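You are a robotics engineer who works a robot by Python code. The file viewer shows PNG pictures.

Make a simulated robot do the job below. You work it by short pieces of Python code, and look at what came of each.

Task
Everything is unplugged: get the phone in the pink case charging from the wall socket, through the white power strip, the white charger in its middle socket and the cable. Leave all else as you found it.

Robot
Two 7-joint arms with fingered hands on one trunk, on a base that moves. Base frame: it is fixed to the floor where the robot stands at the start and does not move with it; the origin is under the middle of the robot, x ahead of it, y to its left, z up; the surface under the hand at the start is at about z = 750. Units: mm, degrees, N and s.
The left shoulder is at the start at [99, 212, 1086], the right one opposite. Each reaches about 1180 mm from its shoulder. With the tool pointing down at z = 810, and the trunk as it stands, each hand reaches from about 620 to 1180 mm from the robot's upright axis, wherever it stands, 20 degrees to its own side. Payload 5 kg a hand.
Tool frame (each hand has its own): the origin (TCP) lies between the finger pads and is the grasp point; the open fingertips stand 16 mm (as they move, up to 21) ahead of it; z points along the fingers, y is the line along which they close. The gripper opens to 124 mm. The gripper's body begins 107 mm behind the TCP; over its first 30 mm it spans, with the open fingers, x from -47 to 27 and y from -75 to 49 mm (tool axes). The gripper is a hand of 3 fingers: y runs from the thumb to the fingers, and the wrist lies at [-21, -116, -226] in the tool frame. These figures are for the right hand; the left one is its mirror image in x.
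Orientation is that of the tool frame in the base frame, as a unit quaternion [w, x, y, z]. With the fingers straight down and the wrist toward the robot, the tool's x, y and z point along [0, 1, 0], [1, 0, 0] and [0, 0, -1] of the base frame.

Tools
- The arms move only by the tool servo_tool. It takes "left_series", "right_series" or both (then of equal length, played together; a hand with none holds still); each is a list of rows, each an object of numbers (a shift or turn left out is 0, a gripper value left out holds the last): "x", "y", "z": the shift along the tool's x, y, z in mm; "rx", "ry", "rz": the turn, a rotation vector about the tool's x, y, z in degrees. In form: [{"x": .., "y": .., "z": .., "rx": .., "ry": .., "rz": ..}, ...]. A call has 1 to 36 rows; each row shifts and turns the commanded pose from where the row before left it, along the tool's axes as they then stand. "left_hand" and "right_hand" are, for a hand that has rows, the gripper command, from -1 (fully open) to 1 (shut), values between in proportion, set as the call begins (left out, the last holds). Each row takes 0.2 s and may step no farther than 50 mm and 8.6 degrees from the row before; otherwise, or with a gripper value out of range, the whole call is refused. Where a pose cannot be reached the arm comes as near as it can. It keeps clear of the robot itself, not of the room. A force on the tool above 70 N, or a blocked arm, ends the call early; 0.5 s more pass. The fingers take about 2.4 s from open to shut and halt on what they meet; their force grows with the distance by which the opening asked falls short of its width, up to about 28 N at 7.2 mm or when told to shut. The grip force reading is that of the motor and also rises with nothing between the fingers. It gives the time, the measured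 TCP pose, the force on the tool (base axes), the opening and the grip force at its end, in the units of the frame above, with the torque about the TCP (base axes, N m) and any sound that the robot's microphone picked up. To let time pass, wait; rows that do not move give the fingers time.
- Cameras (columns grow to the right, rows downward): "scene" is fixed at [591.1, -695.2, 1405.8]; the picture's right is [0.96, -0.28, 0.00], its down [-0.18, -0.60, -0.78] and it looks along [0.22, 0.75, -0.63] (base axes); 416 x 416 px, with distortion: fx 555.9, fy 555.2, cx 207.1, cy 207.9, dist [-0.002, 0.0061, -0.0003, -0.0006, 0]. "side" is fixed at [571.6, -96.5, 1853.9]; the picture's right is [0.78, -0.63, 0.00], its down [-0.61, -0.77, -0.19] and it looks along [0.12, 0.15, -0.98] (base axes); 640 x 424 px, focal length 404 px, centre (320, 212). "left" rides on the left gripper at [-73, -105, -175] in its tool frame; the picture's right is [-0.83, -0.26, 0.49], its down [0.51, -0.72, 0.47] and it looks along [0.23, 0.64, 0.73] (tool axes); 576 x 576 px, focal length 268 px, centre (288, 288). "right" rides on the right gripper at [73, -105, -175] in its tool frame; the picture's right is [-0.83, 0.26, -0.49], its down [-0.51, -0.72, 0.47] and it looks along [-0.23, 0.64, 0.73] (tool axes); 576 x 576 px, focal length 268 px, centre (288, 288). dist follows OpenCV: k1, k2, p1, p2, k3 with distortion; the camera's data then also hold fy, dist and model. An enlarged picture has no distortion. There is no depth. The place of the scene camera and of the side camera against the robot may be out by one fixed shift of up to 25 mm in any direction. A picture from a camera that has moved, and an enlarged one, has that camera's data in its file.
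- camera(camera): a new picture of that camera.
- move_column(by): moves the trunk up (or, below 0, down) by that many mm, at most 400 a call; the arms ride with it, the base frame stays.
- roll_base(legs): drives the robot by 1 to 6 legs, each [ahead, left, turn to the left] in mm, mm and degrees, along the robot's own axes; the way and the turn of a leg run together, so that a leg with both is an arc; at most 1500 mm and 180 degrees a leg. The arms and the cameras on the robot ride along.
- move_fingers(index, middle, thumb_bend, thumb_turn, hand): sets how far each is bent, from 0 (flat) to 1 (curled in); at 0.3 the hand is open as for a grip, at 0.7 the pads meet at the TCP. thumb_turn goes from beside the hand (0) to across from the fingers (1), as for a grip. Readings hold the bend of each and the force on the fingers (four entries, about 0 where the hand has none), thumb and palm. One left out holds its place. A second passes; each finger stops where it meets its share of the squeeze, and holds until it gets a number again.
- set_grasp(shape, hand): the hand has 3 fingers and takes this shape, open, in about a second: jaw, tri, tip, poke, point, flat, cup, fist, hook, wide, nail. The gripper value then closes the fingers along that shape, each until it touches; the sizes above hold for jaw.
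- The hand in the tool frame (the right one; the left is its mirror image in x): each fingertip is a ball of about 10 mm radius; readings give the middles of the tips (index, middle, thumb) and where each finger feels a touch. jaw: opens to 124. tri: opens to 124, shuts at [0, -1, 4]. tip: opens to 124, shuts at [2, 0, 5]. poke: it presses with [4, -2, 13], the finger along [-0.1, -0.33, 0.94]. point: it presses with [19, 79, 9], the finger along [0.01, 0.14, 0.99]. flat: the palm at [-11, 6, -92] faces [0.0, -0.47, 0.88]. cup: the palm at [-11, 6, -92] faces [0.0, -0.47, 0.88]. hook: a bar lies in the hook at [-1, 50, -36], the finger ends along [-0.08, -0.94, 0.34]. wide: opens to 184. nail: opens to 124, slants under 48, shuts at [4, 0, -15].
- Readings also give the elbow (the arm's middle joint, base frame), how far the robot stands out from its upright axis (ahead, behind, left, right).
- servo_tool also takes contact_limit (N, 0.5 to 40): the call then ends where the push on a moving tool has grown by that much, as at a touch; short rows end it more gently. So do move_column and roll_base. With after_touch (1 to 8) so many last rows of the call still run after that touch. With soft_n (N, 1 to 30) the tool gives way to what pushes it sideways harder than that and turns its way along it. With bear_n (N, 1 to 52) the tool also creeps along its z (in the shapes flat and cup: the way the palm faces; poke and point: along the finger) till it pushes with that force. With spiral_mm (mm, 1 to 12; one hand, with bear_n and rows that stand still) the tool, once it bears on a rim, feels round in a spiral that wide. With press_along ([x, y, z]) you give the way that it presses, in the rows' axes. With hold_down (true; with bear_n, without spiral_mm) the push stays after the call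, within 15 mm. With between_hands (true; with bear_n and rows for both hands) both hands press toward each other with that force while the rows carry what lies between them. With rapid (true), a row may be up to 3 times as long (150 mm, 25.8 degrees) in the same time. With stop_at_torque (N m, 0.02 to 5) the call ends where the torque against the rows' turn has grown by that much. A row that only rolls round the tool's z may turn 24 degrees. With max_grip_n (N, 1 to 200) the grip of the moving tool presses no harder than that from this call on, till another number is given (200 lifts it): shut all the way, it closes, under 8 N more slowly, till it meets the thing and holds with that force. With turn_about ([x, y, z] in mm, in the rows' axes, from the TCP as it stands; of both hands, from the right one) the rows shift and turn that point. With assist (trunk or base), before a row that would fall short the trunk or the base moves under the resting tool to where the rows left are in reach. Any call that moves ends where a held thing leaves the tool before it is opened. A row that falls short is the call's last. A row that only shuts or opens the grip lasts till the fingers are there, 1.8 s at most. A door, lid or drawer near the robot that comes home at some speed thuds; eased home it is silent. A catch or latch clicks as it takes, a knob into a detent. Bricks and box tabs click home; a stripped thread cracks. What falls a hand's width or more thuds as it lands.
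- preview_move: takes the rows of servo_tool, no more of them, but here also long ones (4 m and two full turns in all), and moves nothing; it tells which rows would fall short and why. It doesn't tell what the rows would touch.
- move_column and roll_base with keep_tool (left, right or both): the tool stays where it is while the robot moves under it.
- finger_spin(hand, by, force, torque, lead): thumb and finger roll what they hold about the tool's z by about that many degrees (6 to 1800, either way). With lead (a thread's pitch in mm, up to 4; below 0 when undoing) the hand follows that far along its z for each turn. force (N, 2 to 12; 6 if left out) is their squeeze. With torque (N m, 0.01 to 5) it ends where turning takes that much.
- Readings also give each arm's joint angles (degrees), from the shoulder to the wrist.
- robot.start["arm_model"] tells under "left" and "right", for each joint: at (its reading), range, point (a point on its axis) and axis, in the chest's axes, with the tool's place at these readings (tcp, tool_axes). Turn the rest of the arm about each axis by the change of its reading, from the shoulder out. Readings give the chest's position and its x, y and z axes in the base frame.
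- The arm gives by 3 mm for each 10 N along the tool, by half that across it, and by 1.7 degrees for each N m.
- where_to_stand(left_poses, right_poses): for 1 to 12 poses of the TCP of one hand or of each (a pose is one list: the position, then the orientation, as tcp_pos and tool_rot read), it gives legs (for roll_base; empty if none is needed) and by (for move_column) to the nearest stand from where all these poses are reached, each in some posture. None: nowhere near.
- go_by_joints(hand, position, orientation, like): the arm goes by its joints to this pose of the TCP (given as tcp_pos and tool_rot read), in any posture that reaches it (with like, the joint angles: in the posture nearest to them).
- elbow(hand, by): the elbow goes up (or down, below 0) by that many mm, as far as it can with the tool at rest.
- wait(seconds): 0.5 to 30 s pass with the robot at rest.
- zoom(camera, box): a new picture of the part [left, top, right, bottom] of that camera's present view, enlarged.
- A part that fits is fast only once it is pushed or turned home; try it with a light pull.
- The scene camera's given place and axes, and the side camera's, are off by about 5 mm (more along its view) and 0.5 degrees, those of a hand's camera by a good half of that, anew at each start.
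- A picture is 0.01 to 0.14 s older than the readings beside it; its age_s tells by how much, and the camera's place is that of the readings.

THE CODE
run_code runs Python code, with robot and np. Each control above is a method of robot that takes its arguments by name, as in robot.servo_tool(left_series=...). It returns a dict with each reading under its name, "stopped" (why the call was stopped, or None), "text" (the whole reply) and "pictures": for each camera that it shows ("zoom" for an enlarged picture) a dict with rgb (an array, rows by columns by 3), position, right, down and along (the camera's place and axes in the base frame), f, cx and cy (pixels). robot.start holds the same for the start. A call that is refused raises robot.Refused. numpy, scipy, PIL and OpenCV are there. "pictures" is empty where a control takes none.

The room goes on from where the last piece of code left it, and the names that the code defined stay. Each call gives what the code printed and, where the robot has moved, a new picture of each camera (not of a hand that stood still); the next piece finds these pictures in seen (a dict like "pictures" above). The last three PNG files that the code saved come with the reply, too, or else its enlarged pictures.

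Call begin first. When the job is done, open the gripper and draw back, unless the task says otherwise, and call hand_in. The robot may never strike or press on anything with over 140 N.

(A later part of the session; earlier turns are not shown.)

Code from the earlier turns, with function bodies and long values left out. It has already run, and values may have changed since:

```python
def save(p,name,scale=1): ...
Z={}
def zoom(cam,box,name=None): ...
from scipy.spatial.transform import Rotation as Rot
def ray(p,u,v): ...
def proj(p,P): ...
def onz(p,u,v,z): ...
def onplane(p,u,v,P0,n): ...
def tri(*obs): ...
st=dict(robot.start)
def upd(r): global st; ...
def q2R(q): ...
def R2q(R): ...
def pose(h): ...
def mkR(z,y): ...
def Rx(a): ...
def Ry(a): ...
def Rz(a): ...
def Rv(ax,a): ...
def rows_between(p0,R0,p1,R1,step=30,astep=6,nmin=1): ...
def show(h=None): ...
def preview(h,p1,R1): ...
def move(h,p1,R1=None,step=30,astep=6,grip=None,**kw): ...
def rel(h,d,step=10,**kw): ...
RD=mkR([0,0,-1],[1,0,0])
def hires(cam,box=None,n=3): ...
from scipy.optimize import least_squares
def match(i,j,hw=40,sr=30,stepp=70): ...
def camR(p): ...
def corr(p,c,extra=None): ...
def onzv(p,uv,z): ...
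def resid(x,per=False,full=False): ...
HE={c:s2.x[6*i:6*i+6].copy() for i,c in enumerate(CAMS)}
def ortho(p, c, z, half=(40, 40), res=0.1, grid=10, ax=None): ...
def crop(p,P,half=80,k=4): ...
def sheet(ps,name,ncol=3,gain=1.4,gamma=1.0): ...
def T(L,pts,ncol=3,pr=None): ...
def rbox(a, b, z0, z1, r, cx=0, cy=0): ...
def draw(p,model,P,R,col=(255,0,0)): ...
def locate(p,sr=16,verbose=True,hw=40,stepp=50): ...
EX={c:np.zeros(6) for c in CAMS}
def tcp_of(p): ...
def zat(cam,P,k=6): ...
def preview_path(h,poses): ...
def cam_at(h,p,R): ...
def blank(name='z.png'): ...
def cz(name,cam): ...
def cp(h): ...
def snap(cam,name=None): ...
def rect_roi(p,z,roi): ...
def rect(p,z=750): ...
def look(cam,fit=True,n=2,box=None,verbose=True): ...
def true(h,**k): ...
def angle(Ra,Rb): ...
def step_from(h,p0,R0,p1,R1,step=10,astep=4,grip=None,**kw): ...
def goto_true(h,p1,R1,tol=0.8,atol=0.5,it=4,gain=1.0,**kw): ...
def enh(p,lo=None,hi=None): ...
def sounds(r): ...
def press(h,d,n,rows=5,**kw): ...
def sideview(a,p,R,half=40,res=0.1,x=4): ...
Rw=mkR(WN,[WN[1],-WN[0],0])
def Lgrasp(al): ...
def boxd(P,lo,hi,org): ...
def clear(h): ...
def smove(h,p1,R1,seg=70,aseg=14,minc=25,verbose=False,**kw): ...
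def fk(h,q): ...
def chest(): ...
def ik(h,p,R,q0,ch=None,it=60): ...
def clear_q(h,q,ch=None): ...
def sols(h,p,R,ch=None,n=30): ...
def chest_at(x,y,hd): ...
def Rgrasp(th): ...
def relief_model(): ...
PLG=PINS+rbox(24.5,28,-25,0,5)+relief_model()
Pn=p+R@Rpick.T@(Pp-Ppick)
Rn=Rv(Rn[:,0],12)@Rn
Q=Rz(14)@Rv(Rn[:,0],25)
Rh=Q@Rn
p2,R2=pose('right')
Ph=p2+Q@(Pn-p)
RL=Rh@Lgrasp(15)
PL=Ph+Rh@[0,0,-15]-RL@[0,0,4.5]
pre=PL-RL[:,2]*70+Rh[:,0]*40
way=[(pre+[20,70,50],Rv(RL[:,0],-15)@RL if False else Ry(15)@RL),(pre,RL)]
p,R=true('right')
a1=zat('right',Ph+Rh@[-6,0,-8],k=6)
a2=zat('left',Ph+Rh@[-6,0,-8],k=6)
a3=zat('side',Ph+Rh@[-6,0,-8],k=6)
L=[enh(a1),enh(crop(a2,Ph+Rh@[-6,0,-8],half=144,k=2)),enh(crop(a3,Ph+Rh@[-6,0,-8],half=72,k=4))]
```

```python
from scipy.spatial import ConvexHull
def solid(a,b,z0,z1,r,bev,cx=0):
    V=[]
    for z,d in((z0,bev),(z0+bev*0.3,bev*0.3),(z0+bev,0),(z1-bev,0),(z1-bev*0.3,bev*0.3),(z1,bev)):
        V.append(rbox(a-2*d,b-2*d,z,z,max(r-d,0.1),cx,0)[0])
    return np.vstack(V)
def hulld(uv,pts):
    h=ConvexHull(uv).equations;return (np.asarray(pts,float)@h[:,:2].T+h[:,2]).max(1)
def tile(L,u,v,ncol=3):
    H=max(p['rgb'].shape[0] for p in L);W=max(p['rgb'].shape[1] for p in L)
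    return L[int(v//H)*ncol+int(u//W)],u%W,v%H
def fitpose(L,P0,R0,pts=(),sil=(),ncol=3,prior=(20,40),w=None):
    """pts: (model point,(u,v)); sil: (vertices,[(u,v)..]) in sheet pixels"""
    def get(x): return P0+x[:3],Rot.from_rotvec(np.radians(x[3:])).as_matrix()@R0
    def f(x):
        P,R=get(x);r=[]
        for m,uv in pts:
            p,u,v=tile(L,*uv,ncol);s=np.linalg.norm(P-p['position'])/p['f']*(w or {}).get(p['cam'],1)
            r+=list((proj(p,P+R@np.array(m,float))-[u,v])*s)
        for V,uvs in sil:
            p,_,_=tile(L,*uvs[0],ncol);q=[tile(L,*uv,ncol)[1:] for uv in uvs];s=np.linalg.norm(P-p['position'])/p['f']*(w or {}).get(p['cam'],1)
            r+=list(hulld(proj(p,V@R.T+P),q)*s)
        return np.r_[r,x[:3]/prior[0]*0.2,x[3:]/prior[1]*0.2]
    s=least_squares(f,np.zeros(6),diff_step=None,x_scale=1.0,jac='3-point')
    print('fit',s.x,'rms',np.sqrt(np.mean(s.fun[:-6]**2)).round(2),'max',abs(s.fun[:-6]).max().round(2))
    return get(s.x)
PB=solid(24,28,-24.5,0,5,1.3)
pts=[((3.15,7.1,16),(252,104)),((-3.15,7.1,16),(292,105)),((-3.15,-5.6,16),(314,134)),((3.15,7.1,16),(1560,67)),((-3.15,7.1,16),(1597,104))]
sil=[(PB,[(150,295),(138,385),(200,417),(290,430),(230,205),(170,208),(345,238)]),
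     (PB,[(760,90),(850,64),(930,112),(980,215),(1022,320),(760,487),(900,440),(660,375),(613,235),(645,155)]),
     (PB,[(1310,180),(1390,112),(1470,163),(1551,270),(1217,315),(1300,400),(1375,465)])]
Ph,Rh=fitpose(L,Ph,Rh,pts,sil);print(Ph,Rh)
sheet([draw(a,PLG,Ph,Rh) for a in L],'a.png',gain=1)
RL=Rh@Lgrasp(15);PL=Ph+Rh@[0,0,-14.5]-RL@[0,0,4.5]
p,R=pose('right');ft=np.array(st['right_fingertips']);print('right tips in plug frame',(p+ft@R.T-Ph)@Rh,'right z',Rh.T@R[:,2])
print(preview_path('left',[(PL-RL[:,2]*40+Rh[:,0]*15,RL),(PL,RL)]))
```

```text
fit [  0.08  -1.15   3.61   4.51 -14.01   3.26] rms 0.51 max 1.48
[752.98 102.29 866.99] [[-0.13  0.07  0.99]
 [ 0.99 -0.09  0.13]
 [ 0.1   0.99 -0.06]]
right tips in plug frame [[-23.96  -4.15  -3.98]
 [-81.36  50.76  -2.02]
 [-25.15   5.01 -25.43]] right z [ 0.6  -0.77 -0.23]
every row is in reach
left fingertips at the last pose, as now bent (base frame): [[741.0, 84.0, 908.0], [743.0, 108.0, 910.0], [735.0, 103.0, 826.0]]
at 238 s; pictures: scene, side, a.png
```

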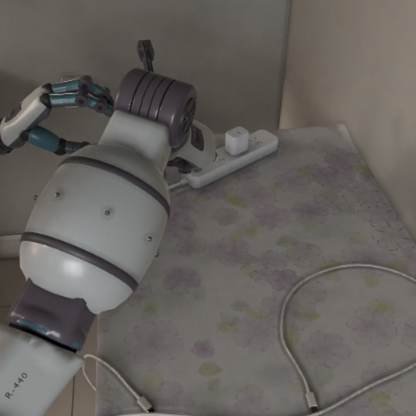

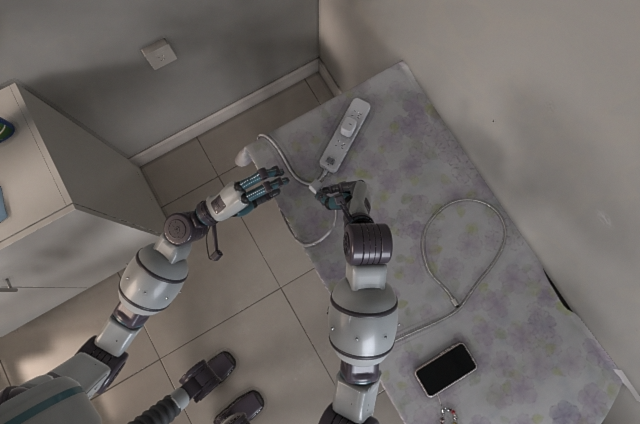

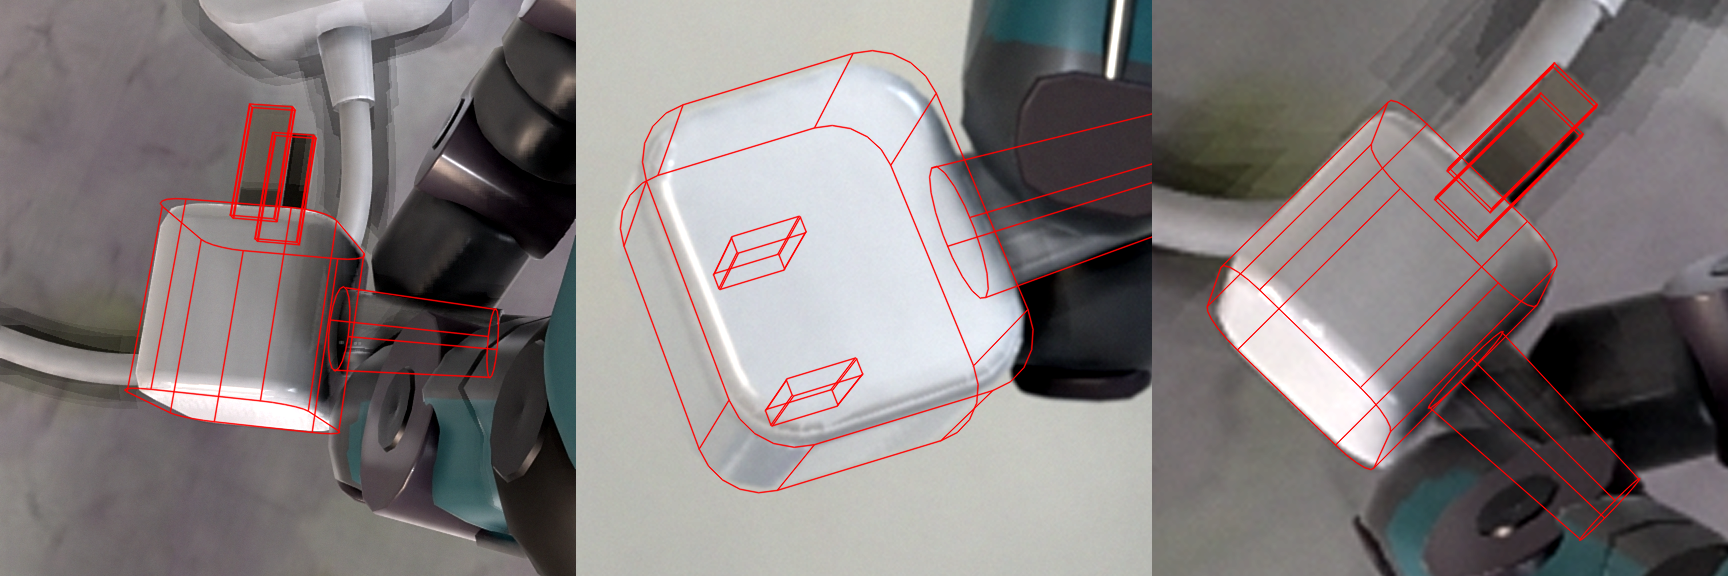

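```python
AL=20
RL=Rh@Lgrasp(AL);PL=Ph+Rh@[0,0,-14.7]-RL@[0,0,4.5]
q=ik('left',PL,RL,st['left_joint angles']);print(q.round(0),clear_q('left',q),'cam',PL+RL@[-73,-105,-175])
upd(robot.servo_tool(left_series=[{}],left_hand=0.15))
smove('left',PL-RL[:,2]*35+Rh[:,0]*15,RL,step=12,astep=3)
def cpose(h): return tcp_of(corr(snap(h),HE[h]))
for i in range(2):
    p,R=cpose('left');step_from('left',p,R,PL-RL[:,2]*35+Rh[:,0]*15,RL)
p,R=cpose('left');print(PL-RL[:,2]*35+Rh[:,0]*15-p,angle(R,RL))
r=step_from('left',p,R,PL,RL,step=4,contact_limit=2.5)
show();print(st['left_fingertips'])
true('right')
a1=zat('right',Ph+Rh@[-6,0,-8],k=4);a2=zat('left',Ph+Rh@[-6,0,-8],k=4);a3=zat('side',Ph+Rh@[-6,0,-8],k=6)
def balls(h):
    p,R=cpose(h);t=np.radians(np.arange(0,361,15));out=[]
    for c in st[h+'_fingertips']:
        c=p+R@np.array(c)
        out+=[c+10*np.c_[np.cos(t),np.sin(t),0*t]@R.T,c+10*np.c_[0*t,np.cos(t),np.sin(t)]@R.T]
    return out
L=[enh(a) for a in(a1,a2,a3)]
sheet(L+[draw(a,PLG,Ph,Rh) for a in L],'a.png',gain=1)
p,R=cpose('left');print('left tips in plug frame',(p+np.array(st['left_fingertips'])@R.T-Ph)@Rh)
```

```text
[  31.   -6.   25.  104.  119.  -43. -113.] ({'cab': 331, 'items': 369, 'table': 58, 'wallL': 623}, array([114.97, -10.17, 717.47])) cam [540.57  76.48 773.73]
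[-2.56  1.42 -0.14] 0.527043121335419
left p [731.7 101.7 869.5] z [ 0.97 -0.22 -0.09] y [ 0.07 -0.09  0.99] F [0.4, -0.4, -0.6] M [0.0, -0.05, 0.01] w 51.7 g 0.1 
   j [28.5, -1.5, 21.0, 104.5, 125.5, -38.6, -116.9] el [98.8, 23.8, 715.4] ff [0.0, 0.1, 0.1, 0.0, 0.1, 0.0]
right p [744.7  72.2 866.6] z [-0.36  0.63 -0.69] y [ 0.91  0.07 -0.42] F [-0.6, -0.3, -1.2] M [0.04, -0.03, -0.02] w 2.8 g 28.3 
   j [75.7, 1.2, -42.7, 86.2, 42.8, -82.0, 68.6] el [438.9, -387.8, 876.3] ff [27.3, 0.0, 0.1, 0.0, 27.2, 0.1]
[[-12.3, 35.9, 4.6], [11.7, 36.5, 4.3], [-0.3, -36.7, 3.0]]
locate right 38 med 0.053 corr [-0.49 -1.8   0.46  0.04  0.09  0.07]
left tips in plug frame [[-13.21  35.58 -20.27]
 [  9.41  36.2  -12.27]
 [ -1.25 -37.   -17.84]]
at 245 s; pictures: scene, left, side, a.png
```

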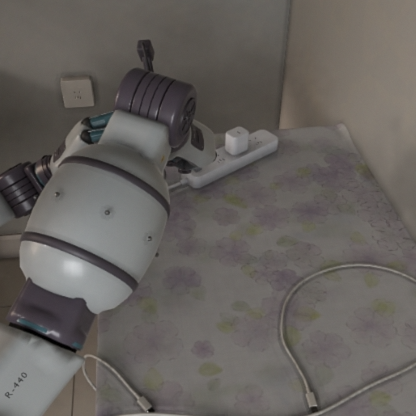

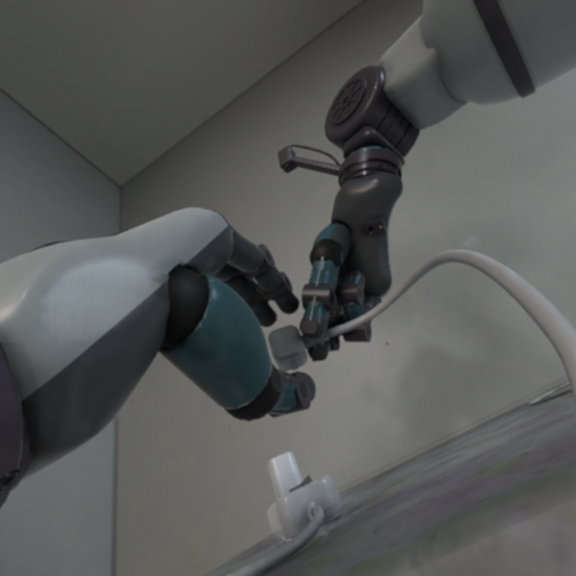

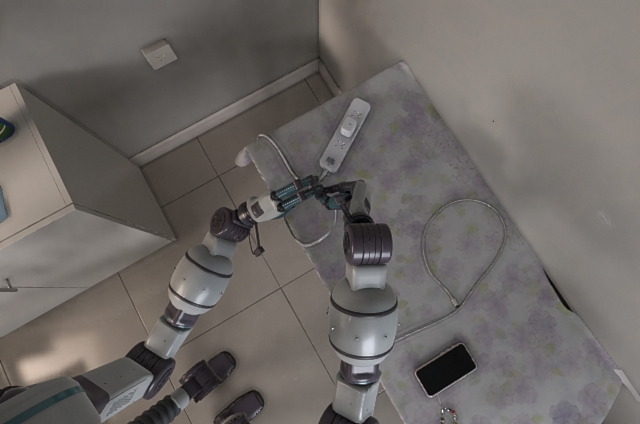

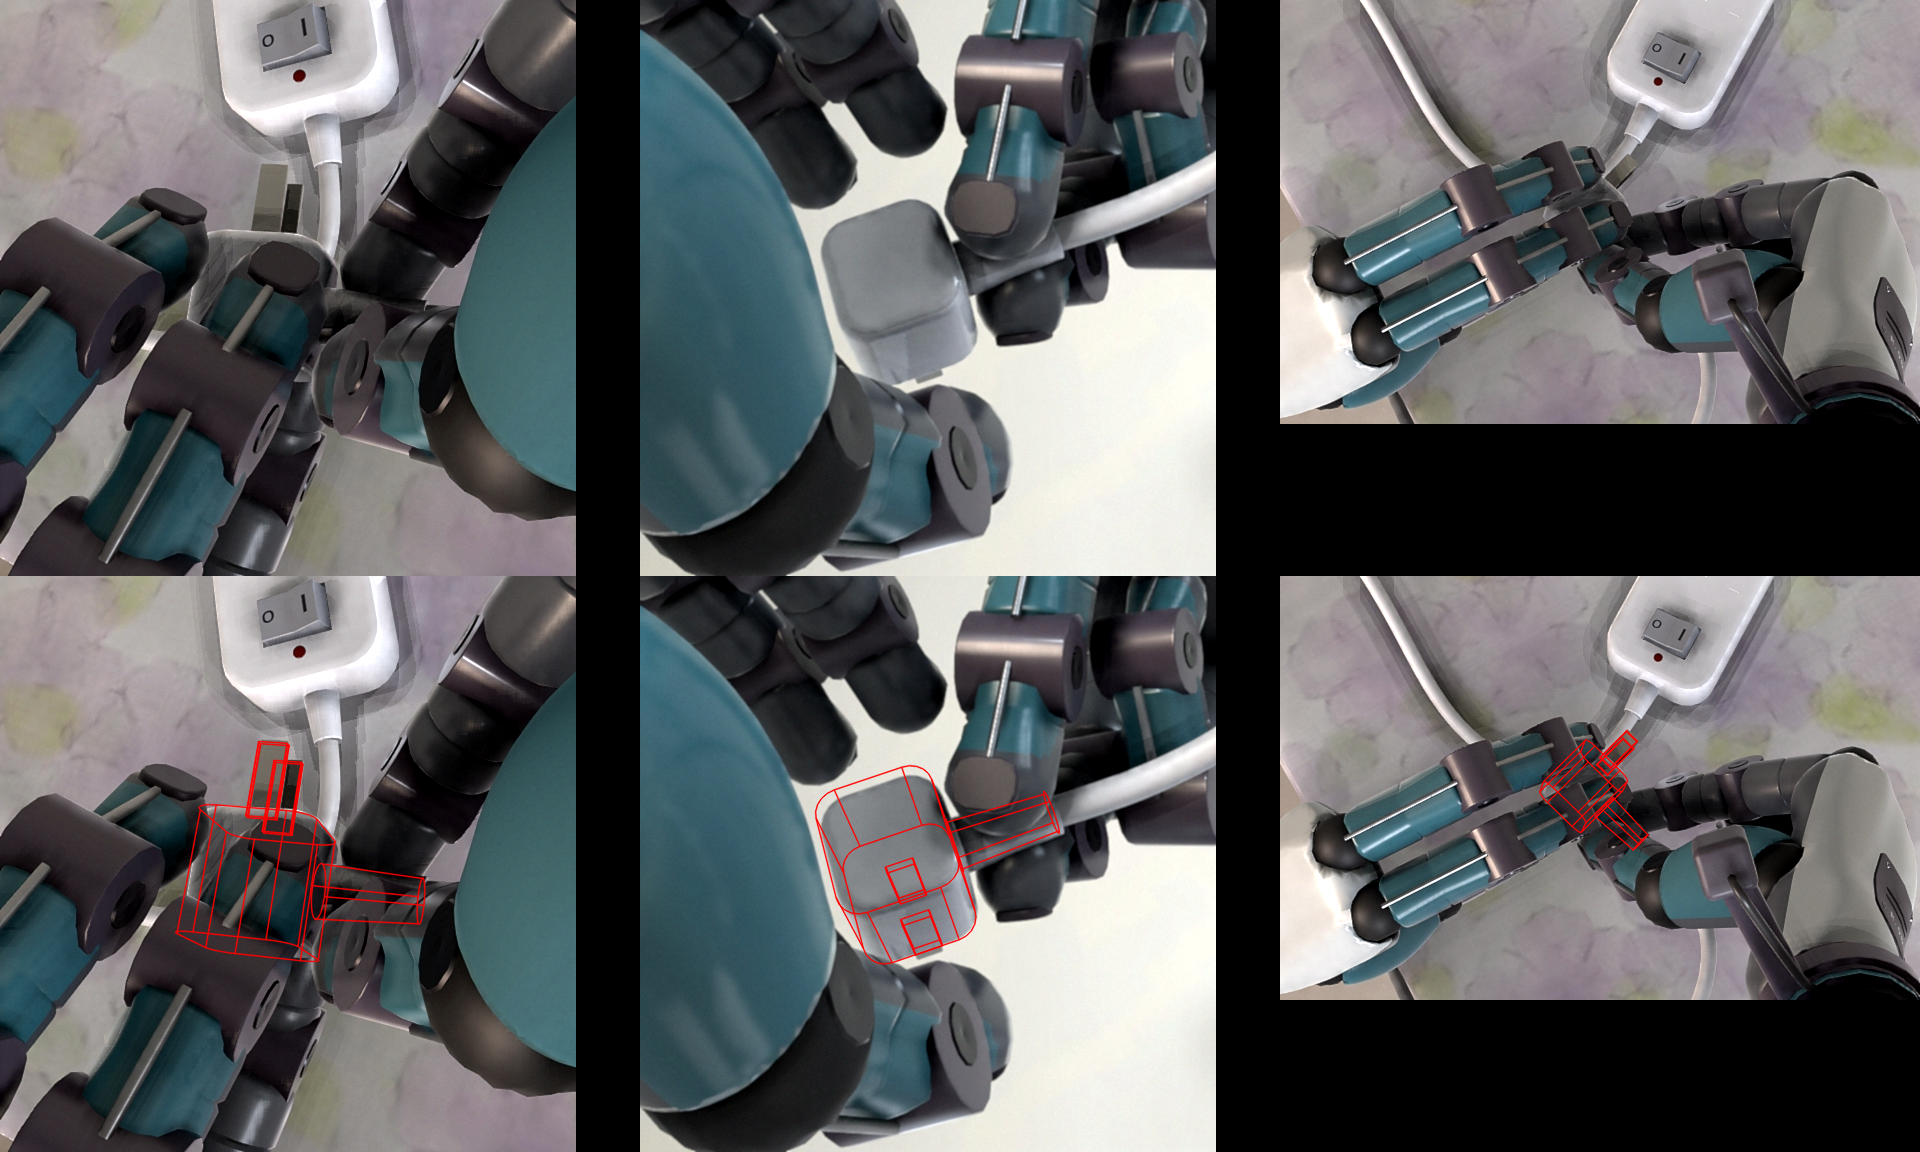

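```python
rel('left',Rh@[1.6,-1,2.2],step=2)
upd(robot.servo_tool(left_series=[{}],left_hand=0.45));upd(robot.wait(seconds=0.5))
p,R=cpose('left');print('left tips in plug frame',(p+np.array(st['left_fingertips'])@R.T-Ph)@Rh,st['left_finger forces'])
upd(robot.servo_tool(left_series=[{}],left_hand=1,max_grip_n=200));upd(robot.wait(seconds=0.5))
show()
p,R=cpose('left');print('left tips in plug frame',(p+np.array(st['left_fingertips'])@R.T-Ph)@Rh,st['left_fingertips'])
a1=zat('right',Ph+Rh@[-6,0,-8],k=4);a2=zat('left',Ph+Rh@[-6,0,-8],k=4);a3=zat('side',Ph+Rh@[-6,0,-8],k=6)
L=[enh(a) for a in(a1,a2,a3)]
sheet(L+[draw(a,PLG,Ph,Rh) for a in L],'a.png',gain=1)
```

```text
left tips in plug frame [[-10.95  26.25 -17.4 ]
 [ 12.76  26.03  -8.59]
 [  0.39 -29.16 -13.83]] [0.1, 0.0, 0.0, 0.0, 0.0, 0.0]
left p [733.6 103.  867.9] z [ 0.97 -0.21 -0.09] y [ 0.07 -0.09  0.99] F [1.7, -0.3, 0.1] M [0.01, -0.01, 0.02] w 21.0 g 19.1 
   j [28.8, -1.4, 21.1, 104.1, 125.6, -38.8, -116.9] el [100.8, 23.4, 716.9] ff [10.0, 6.8, 0.1, 0.0, 17.8, 0.0]
right p [744.4  72.4 866.6] z [-0.36  0.63 -0.69] y [ 0.91  0.07 -0.41] F [0.1, 0.1, -0.2] M [0.02, 0.02, 0.03] w 2.8 g 28.1 
   j [75.7, 1.2, -42.7, 86.2, 42.9, -82.0, 68.6] el [438.9, -387.8, 876.3] ff [26.9, 0.0, 0.0, 0.0, 27.1, 0.0]
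left tips in plug frame [[-12.89  18.18 -17.94]
 [ 12.84  18.96  -9.67]
 [  1.26 -22.93 -15.1 ]] [[-13.9, 18.9, 5.1], [13.1, 19.7, 4.0], [0.4, -22.2, 3.0]]
at 249 s; pictures: scene, left, side, a.png
```

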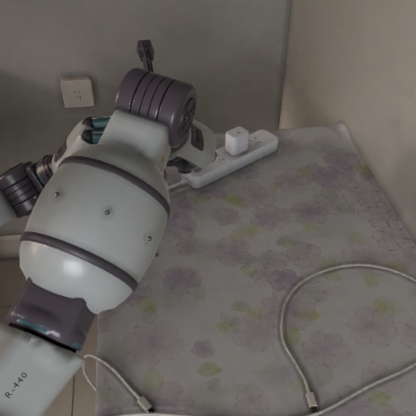

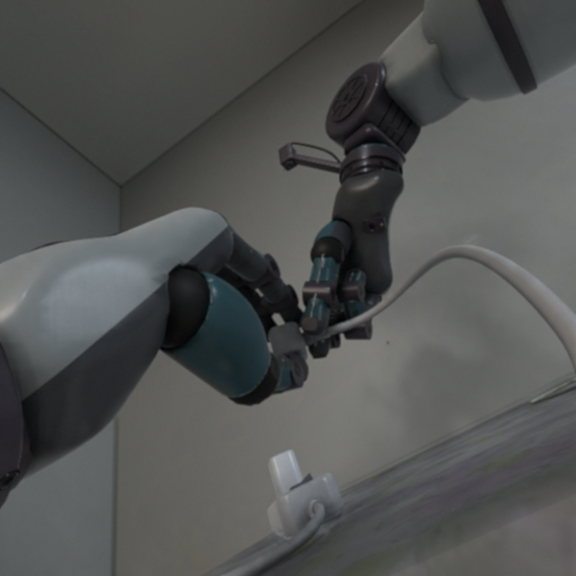

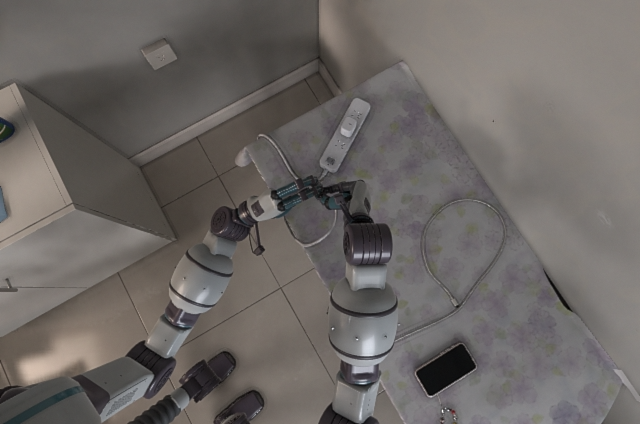

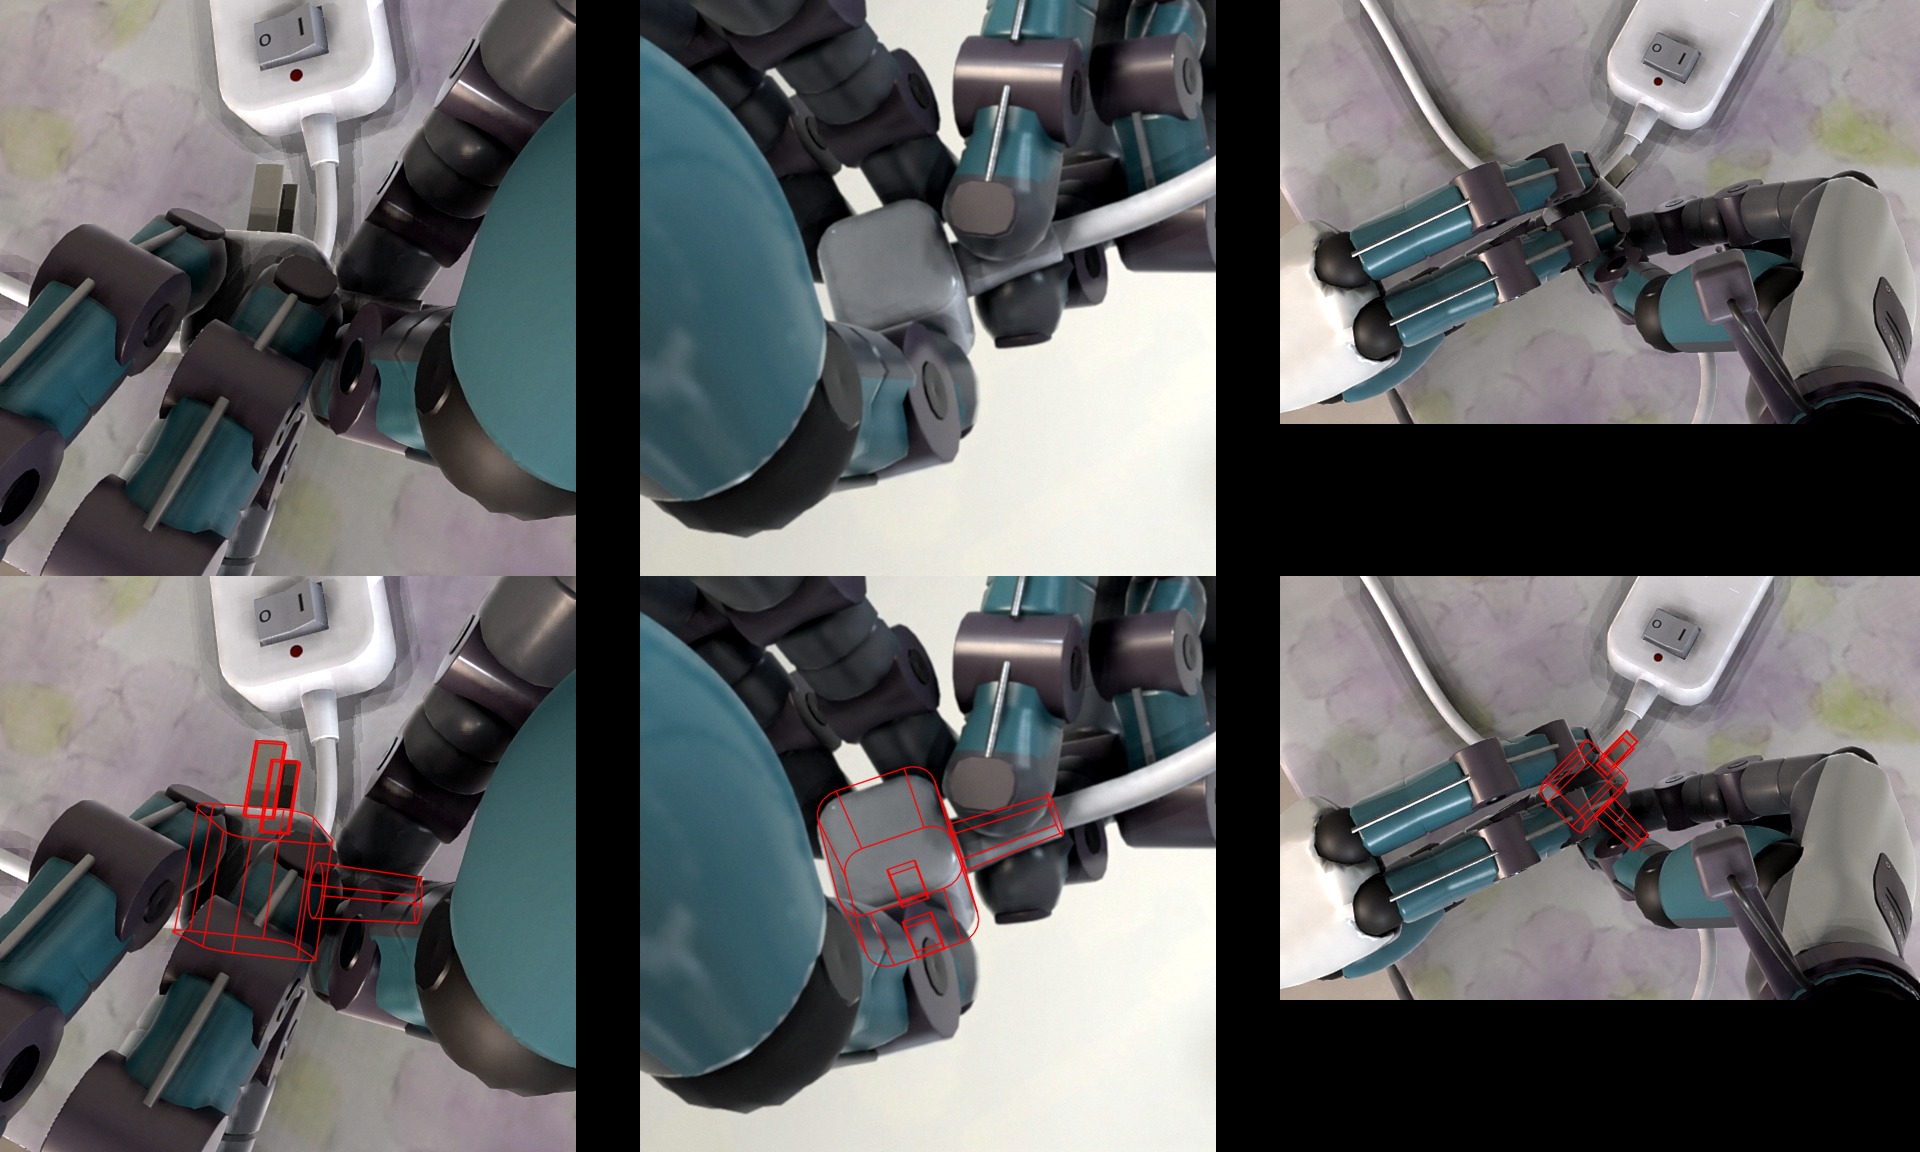

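```python
upd(robot.servo_tool(right_series=[{}],right_hand=0.65));upd(robot.wait(seconds=0.5));show();print(st['left_fingertips'])
p,R=pose('right')
r=step_from('right',p,R,p-R[:,2]*30-Rh[:,0]*12,R,step=4,contact_limit=3)
p,R=pose('right')
smove('right',p+[25,-20,35],R,step=8)
show();print(st['left_fingertips'])
true('right')
a1=zat('right',Ph+Rh@[-6,0,-8],k=6);a2=zat('left',Ph+Rh@[-6,0,-8],k=6);a3=zat('side',Ph+Rh@[-6,0,-8],k=6)
L=[enh(a) for a in(a1,a2,a3)]
sheet(L+[draw(a,PLG,Ph,Rh) for a in L],'a.png',gain=1)
```

```text
left p [732.9 103.5 867.7] z [ 0.97 -0.21 -0.09] y [ 0.07 -0.09  0.99] F [-0.8, 0.4, 0.7] M [0.03, -0.01, -0.04] w 20.2 g 20.4 
   j [28.8, -1.4, 21.1, 104.1, 125.6, -38.9, -117.0] el [100.8, 23.4, 716.9] ff [9.9, 7.7, 0.1, 0.1, 19.1, 0.1]
right p [744.6  72.1 866.8] z [-0.36  0.63 -0.69] y [ 0.91  0.07 -0.42] F [0.6, -0.4, 0.1] M [0.02, 0.03, 0.0] w 23.5 g 0.0 
   j [75.7, 1.2, -42.7, 86.2, 42.9, -82.0, 68.6] el [438.9, -387.8, 876.3] ff [0.0, 0.0, 0.0, 0.1, 0.0, 0.0]
[[-13.9, 18.9, 5.1], [13.1, 19.7, 4.0], [1.3, -22.0, 2.5]]
left p [732.9 103.6 867.5] z [ 0.97 -0.21 -0.09] y [ 0.07 -0.09  0.99] F [0.2, 0.6, 0.3] M [0.03, -0.02, -0.04] w 19.0 g 28.2 
   j [28.8, -1.4, 21.2, 104.0, 125.6, -38.9, -117.0] el [100.8, 23.4, 716.9] ff [16.4, 13.6, 0.0, 0.0, 27.0, 0.0]
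right p [781.5  24.2 920.8] z [-0.36  0.63 -0.69] y [ 0.91  0.07 -0.42] F [-0.3, -0.9, -0.4] M [0.0, 0.03, -0.01] w 23.5 g 0.0 
   j [82.0, 5.6, -42.0, 85.0, 50.4, -83.6, 67.8] el [468.8, -422.0, 920.6] ff [0.0, 0.1, 0.0, 0.0, 0.0, 0.0]
[[-12.3, 18.8, 5.1], [12.1, 18.6, 5.6], [0.6, -21.8, 3.4]]
locate right 37 med 0.057 corr [ 0.8  -0.4   1.35  0.    0.03  0.05]
at 256 s; pictures: scene, right, side, a.png
```

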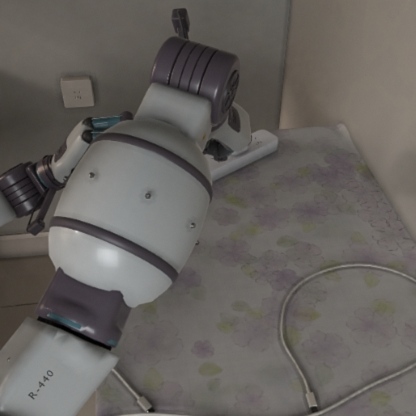

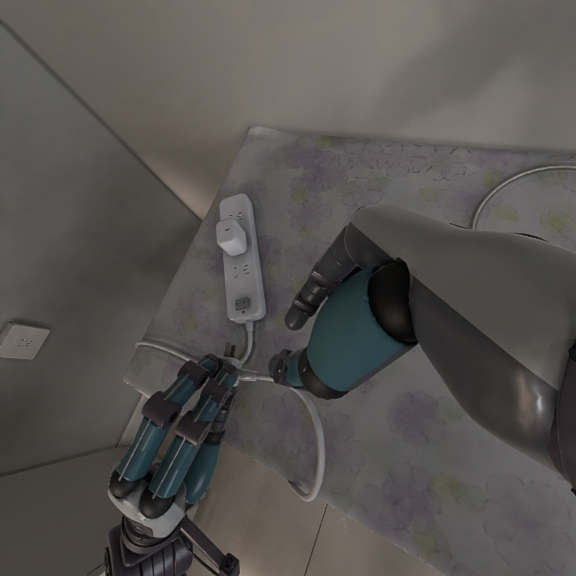

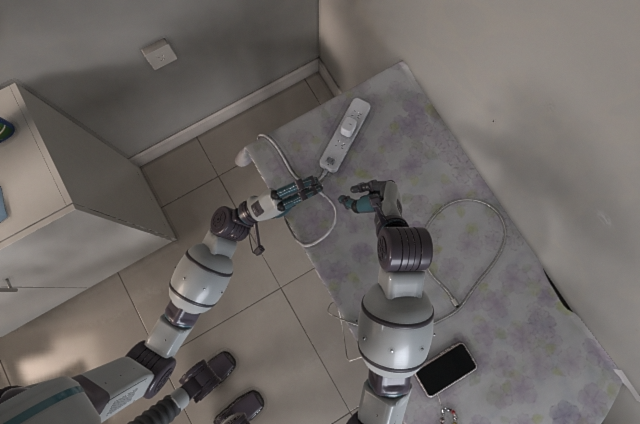

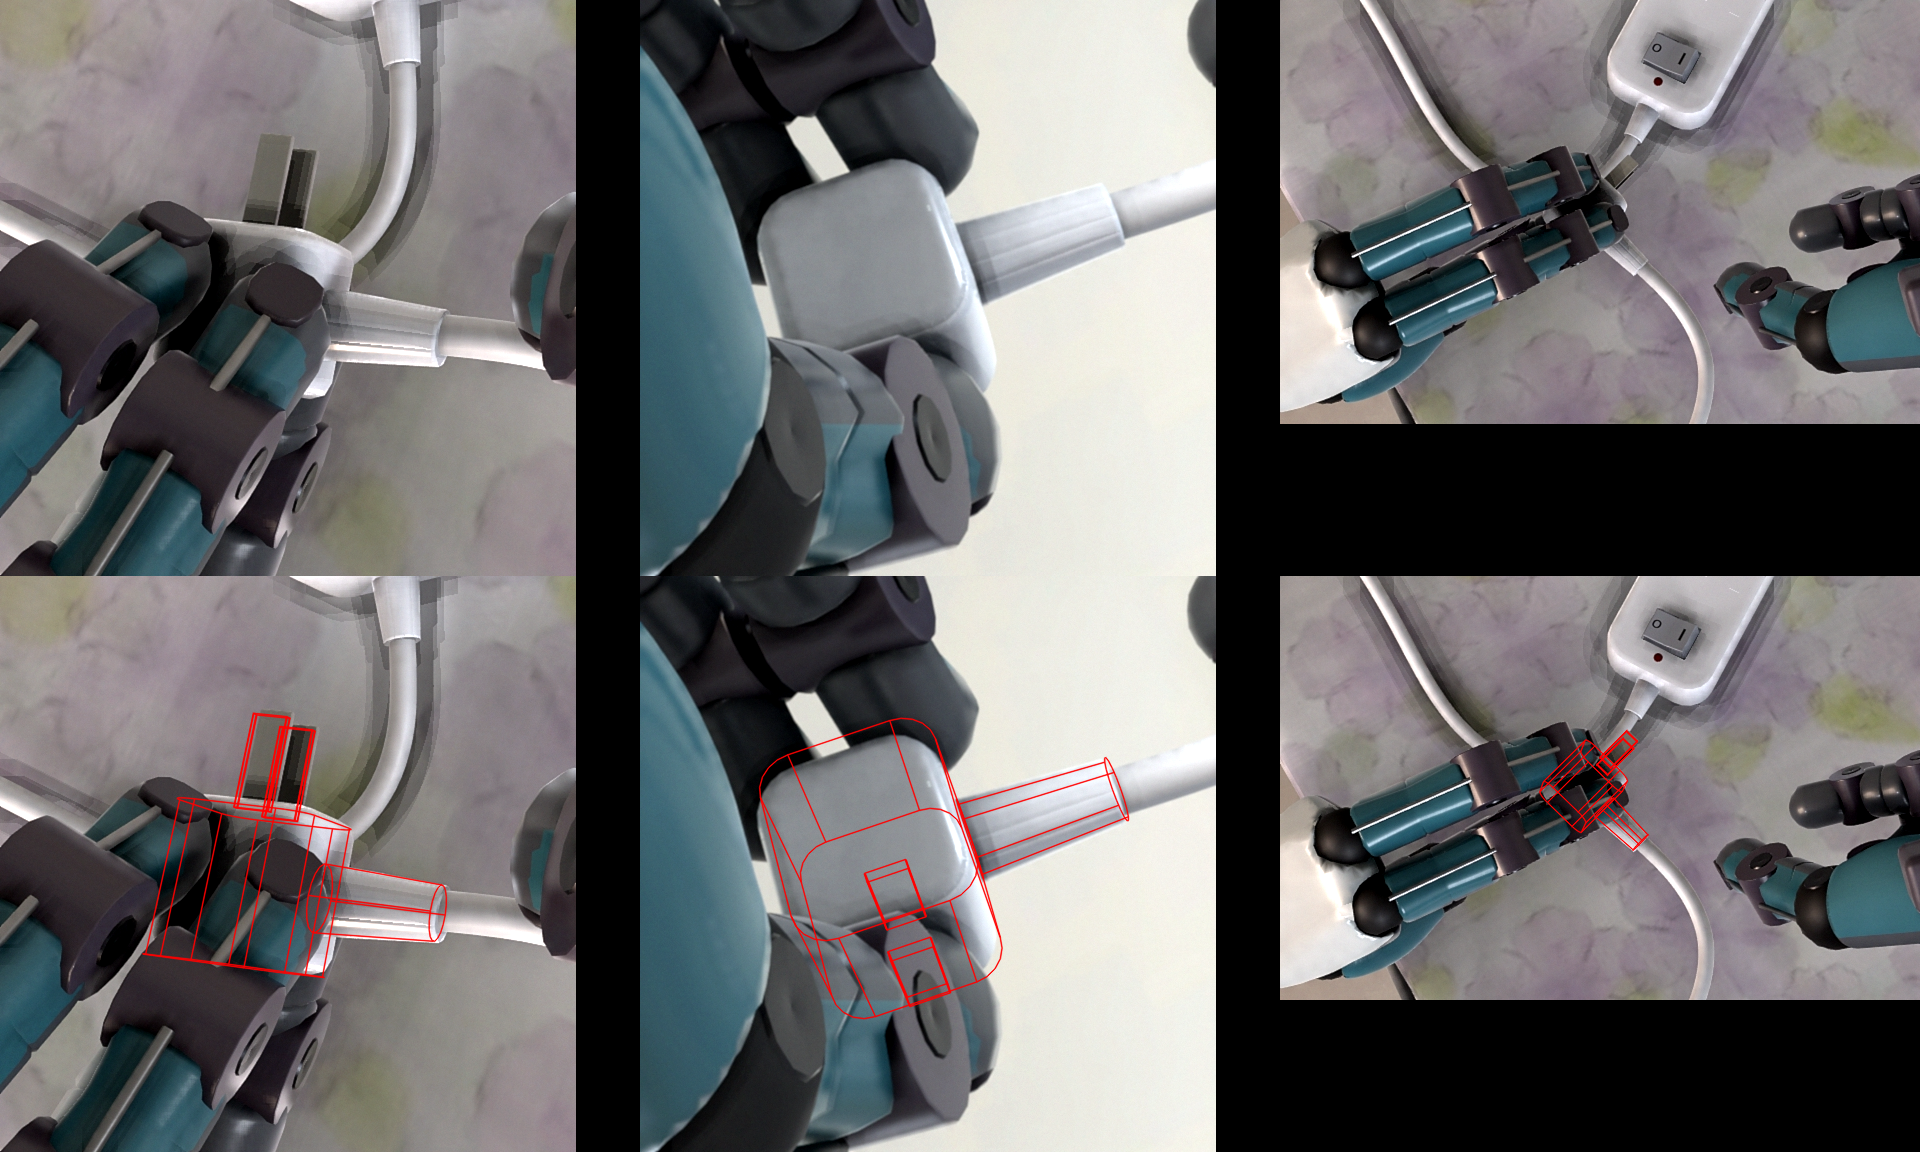

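```python
pts=[((3.15,7.1,16),(260,134)),((-3.15,7.1,16),(292,136)),((-3.15,-5.6,16),(314,151)),((-3.15,7.1,16),(1633,166)),((-33.5,0,-12.6),(1117,213)),((-33.5,0,-12.6),(442,338)),((-33.5,0,-12.6),(1640,268))]
sil=[(PB,[(759,238),(830,177),(890,159),(937,178),(960,220),(997,362),(780,325),(775,200)]),(PB,[(250,221),(300,229),(350,248),(320,398)])]
Ph2,Rh2=fitpose(L,Ph,Rh,pts,sil,w={'side':0.5})
p,R=cpose('left');H_p=R.T@(Ph2-p);H_R=R.T@Rh2;print(H_p,H_R,Rot.from_matrix(H_R.T@Lgrasp(AL).T).as_rotvec(degrees=True))
Z['plug_inhand0']=a2
sheet([draw(a,PLG,Ph2,Rh2) for a in L],'a.png',gain=1)
smove('right',[800,-300,980],RD)
RLw=Rw@H_R.T
p,R=pose('left')
def slerp(R0,R1,t): return R0@Rot.from_rotvec(Rot.from_matrix(R0.T@R1).as_rotvec()*t).as_matrix()
print(angle(R,RLw),slerp(R,RLw,0.5))
way=[([715,150,900],slerp(R,RLw,0.25)),([670,230,900],slerp(R,RLw,0.55)),([610,350,880],slerp(R,RLw,0.8))]
print(preview_path('left',way))
q=np.array(st['left_joint angles'])
for w in way:
    q=ik('left',*w,q);print(q.round(0),clear_q('left',q),w[0]+w[1]@[-73,-105,-175])
```

```text
fit [ 0.65  0.16 -1.   -0.61  1.88 -0.64] rms 0.62 max 1.3
[ 3.67 -0.02 17.77] [[ 0.94  0.02  0.33]
 [-0.01  1.   -0.03]
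 [-0.33  0.03  0.94]] [-1.81  0.71  0.38]
105.35605389725977 [[-0.06  0.65  0.75]
 [ 0.81 -0.41  0.43]
 [ 0.59  0.63 -0.5 ]]
every row is in reach
left fingertips at the last pose, as now bent (base frame): [[630.0, 340.0, 870.0], [627.0, 355.0, 894.0], [591.0, 360.0, 872.0]]
[ 20.  42.  -5. 121. 114.  17. -96.] ({'cab': 109, 'items': 105, 'table': 123, 'wallL': 515}, array([ 51.75, 342.88, 838.96])) [511.35  98.34 846.73]
[  23.   70.  -17.  131.  149.   52. -127.] ({'cab': 154, 'items': -21, 'table': 175, 'wallL': 386}, array([  91.69,  467.47, 1015.41])) [477.66 131.6  882.62]
[  14.   85.  -15.  132.  161.   68. -134.] ({'cab': 214, 'items': 65, 'table': 206, 'wallL': 354}, array([ 100.33,  498.47, 1135.97])) [444.15 210.57 874.29]
at 262 s; pictures: scene, right, side, a.png
```

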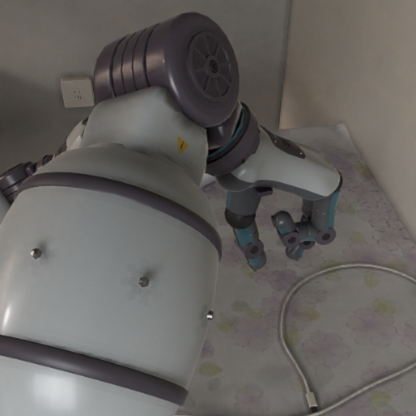

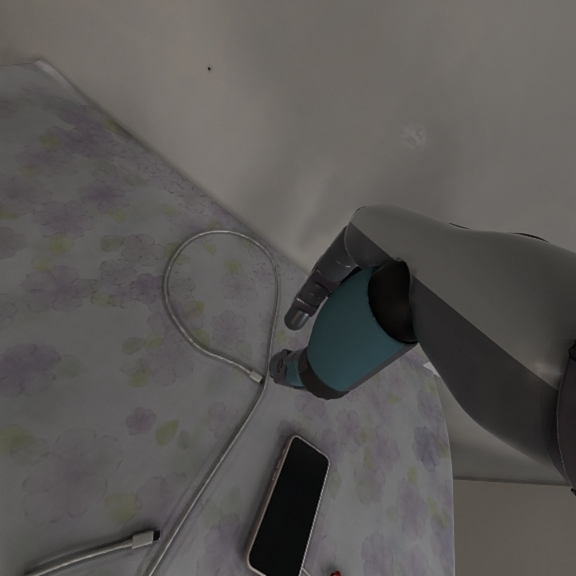

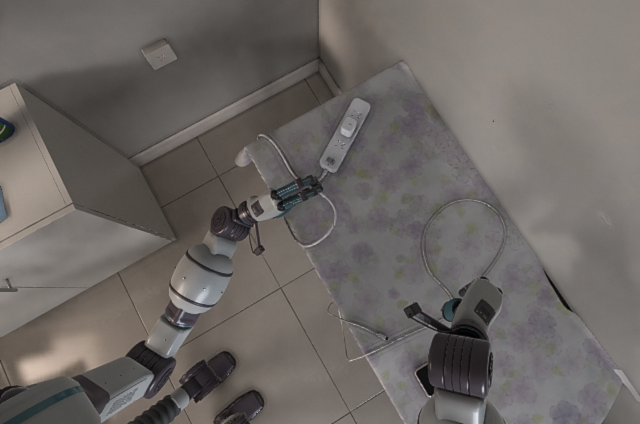

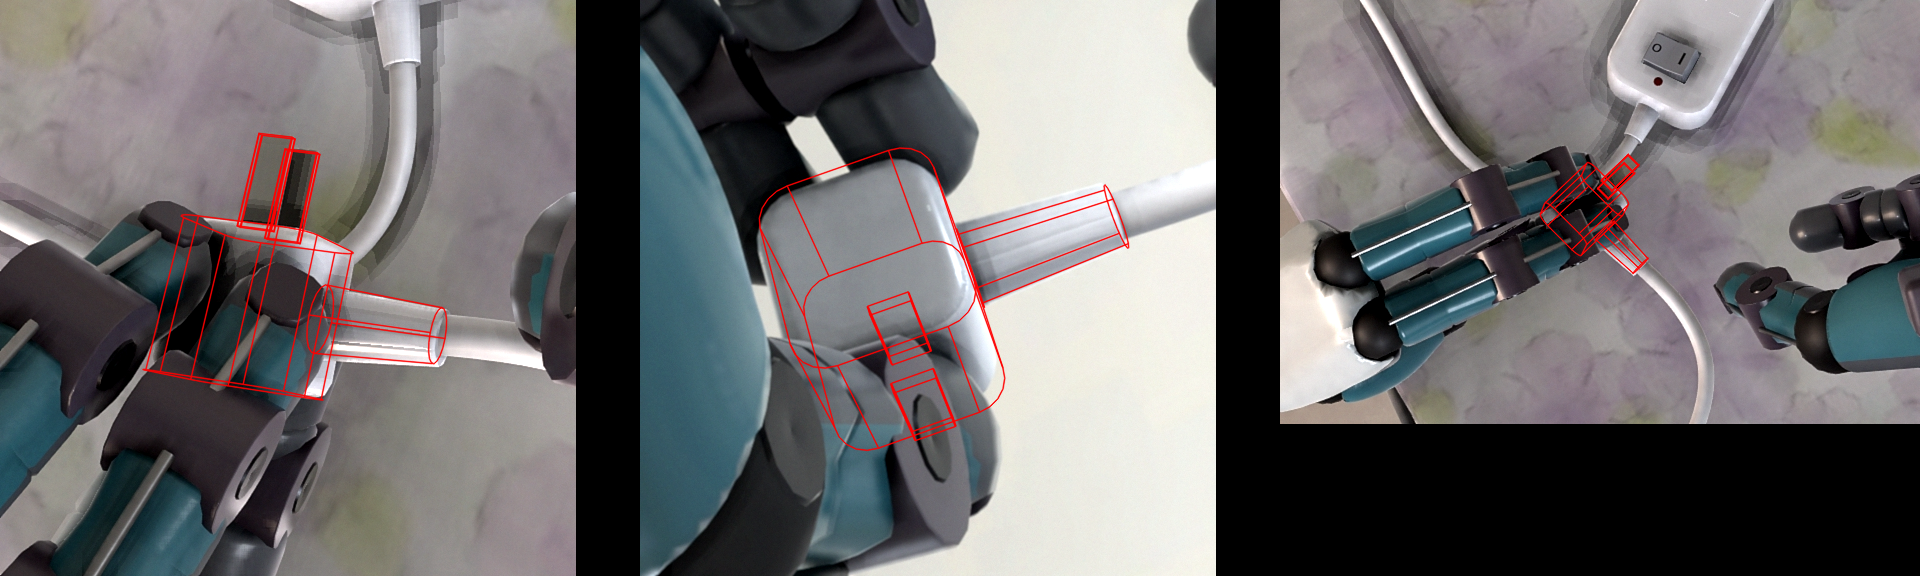

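```python
def drive_to(x,y,hd,**kw):
    b=st['robot x, y, heading'];d=Rz(-b[2])@np.array([x-b[0],y-b[1],0]);dh=hd-b[2]
    legs=[[float(d[0]),float(d[1]),0]] if np.linalg.norm(d)>3 else []
    if abs(dh)>0.7: legs.append([0,0,float(dh)])
    r=upd(robot.roll_base(legs=legs,**kw));print('base',st['robot x, y, heading'],r['stopped'],sounds(r));return r
drive_to(90,-350,0,keep_tool='both');show();print(clear('left'),clear('right'))
for w in way[:2]:
    if not smove('left',*w,step=10,astep=3,verbose=True): break
show('left');print(st['left_fingertips'])
```

```text
base [90.0, -344.7, 0.0] None []
left p [732.1 108.1 866.5] z [ 0.97 -0.21 -0.09] y [ 0.07 -0.09  0.99] F [0.5, 0.3, -0.8] M [0.01, -0.02, 0.01] w 19.1 g 19.2 
   j [22.7, 8.3, 34.2, 102.8, 134.8, -47.7, -110.3] el [135.1, -49.0, 725.2] ff [12.9, 9.9, 0.0, 0.0, 18.2, 0.0]
right p [ 799.  -293.4  979.4] z [-0.01 -0.   -1.  ] y [ 1.    0.01 -0.01] F [-0.2, 0.5, 0.4] M [-0.01, 0.06, -0.01] w 23.5 g 0.0 
   j [91.8, 19.5, -56.2, 112.8, 33.0, -108.3, 63.4] el [587.8, -691.0, 993.0] ff [0.0, 0.1, 0.0, 0.0, 0.0, 0.1]
{'cab': 341, 'items': 382, 'table': 61, 'wallL': 617} {'cab': 901, 'items': 892, 'table': 178, 'wallL': 1017}
   [723.6 130.2 884.5] [96.7, -10.4, 737.3] {'cab': 316, 'items': 352, 'table': 91, 'wallL': 617} [0.1, -0.1, 0.4]
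   [713.5 150.8 899.1] [51.0, 66.5, 777.5] {'cab': 286, 'items': 312, 'table': 123, 'wallL': 623} [0.3, 0.0, -0.3]
   [699.7 176.5 900.2] [8.0, 194.0, 887.3] {'cab': 243, 'items': 244, 'table': 145, 'wallL': 620} [0.9, -0.3, -0.9]
   [685.1 203.1 901.2] [11.4, 285.9, 1030.9] {'cab': 242, 'items': 169, 'table': 162, 'wallL': 577} [-0.1, -0.1, -0.8]
   [669.7 230.4 901. ] [24.2, 311.0, 1091.7] {'cab': 259, 'items': 160, 'table': 176, 'wallL': 551} [-0.3, 0.1, 0.1]
left p [669.7 230.4 901. ] z [ 0.7   0.49 -0.51] y [ 0.71 -0.41  0.57] F [-0.3, 0.1, 0.1] M [-0.04, -0.06, 0.01] w 17.9 g 28.1 
   j [-33.9, 65.7, 38.2, 127.5, 136.0, 31.3, -106.8] el [24.2, 311.0, 1091.7] ff [19.5, 13.1, 0.0, 0.0, 26.1, 0.0]
[[-13.6, 19.4, 5.6], [11.5, 18.7, 4.4], [0.7, -21.8, 4.2]]
at 273 s; pictures: scene, right, left, side
```

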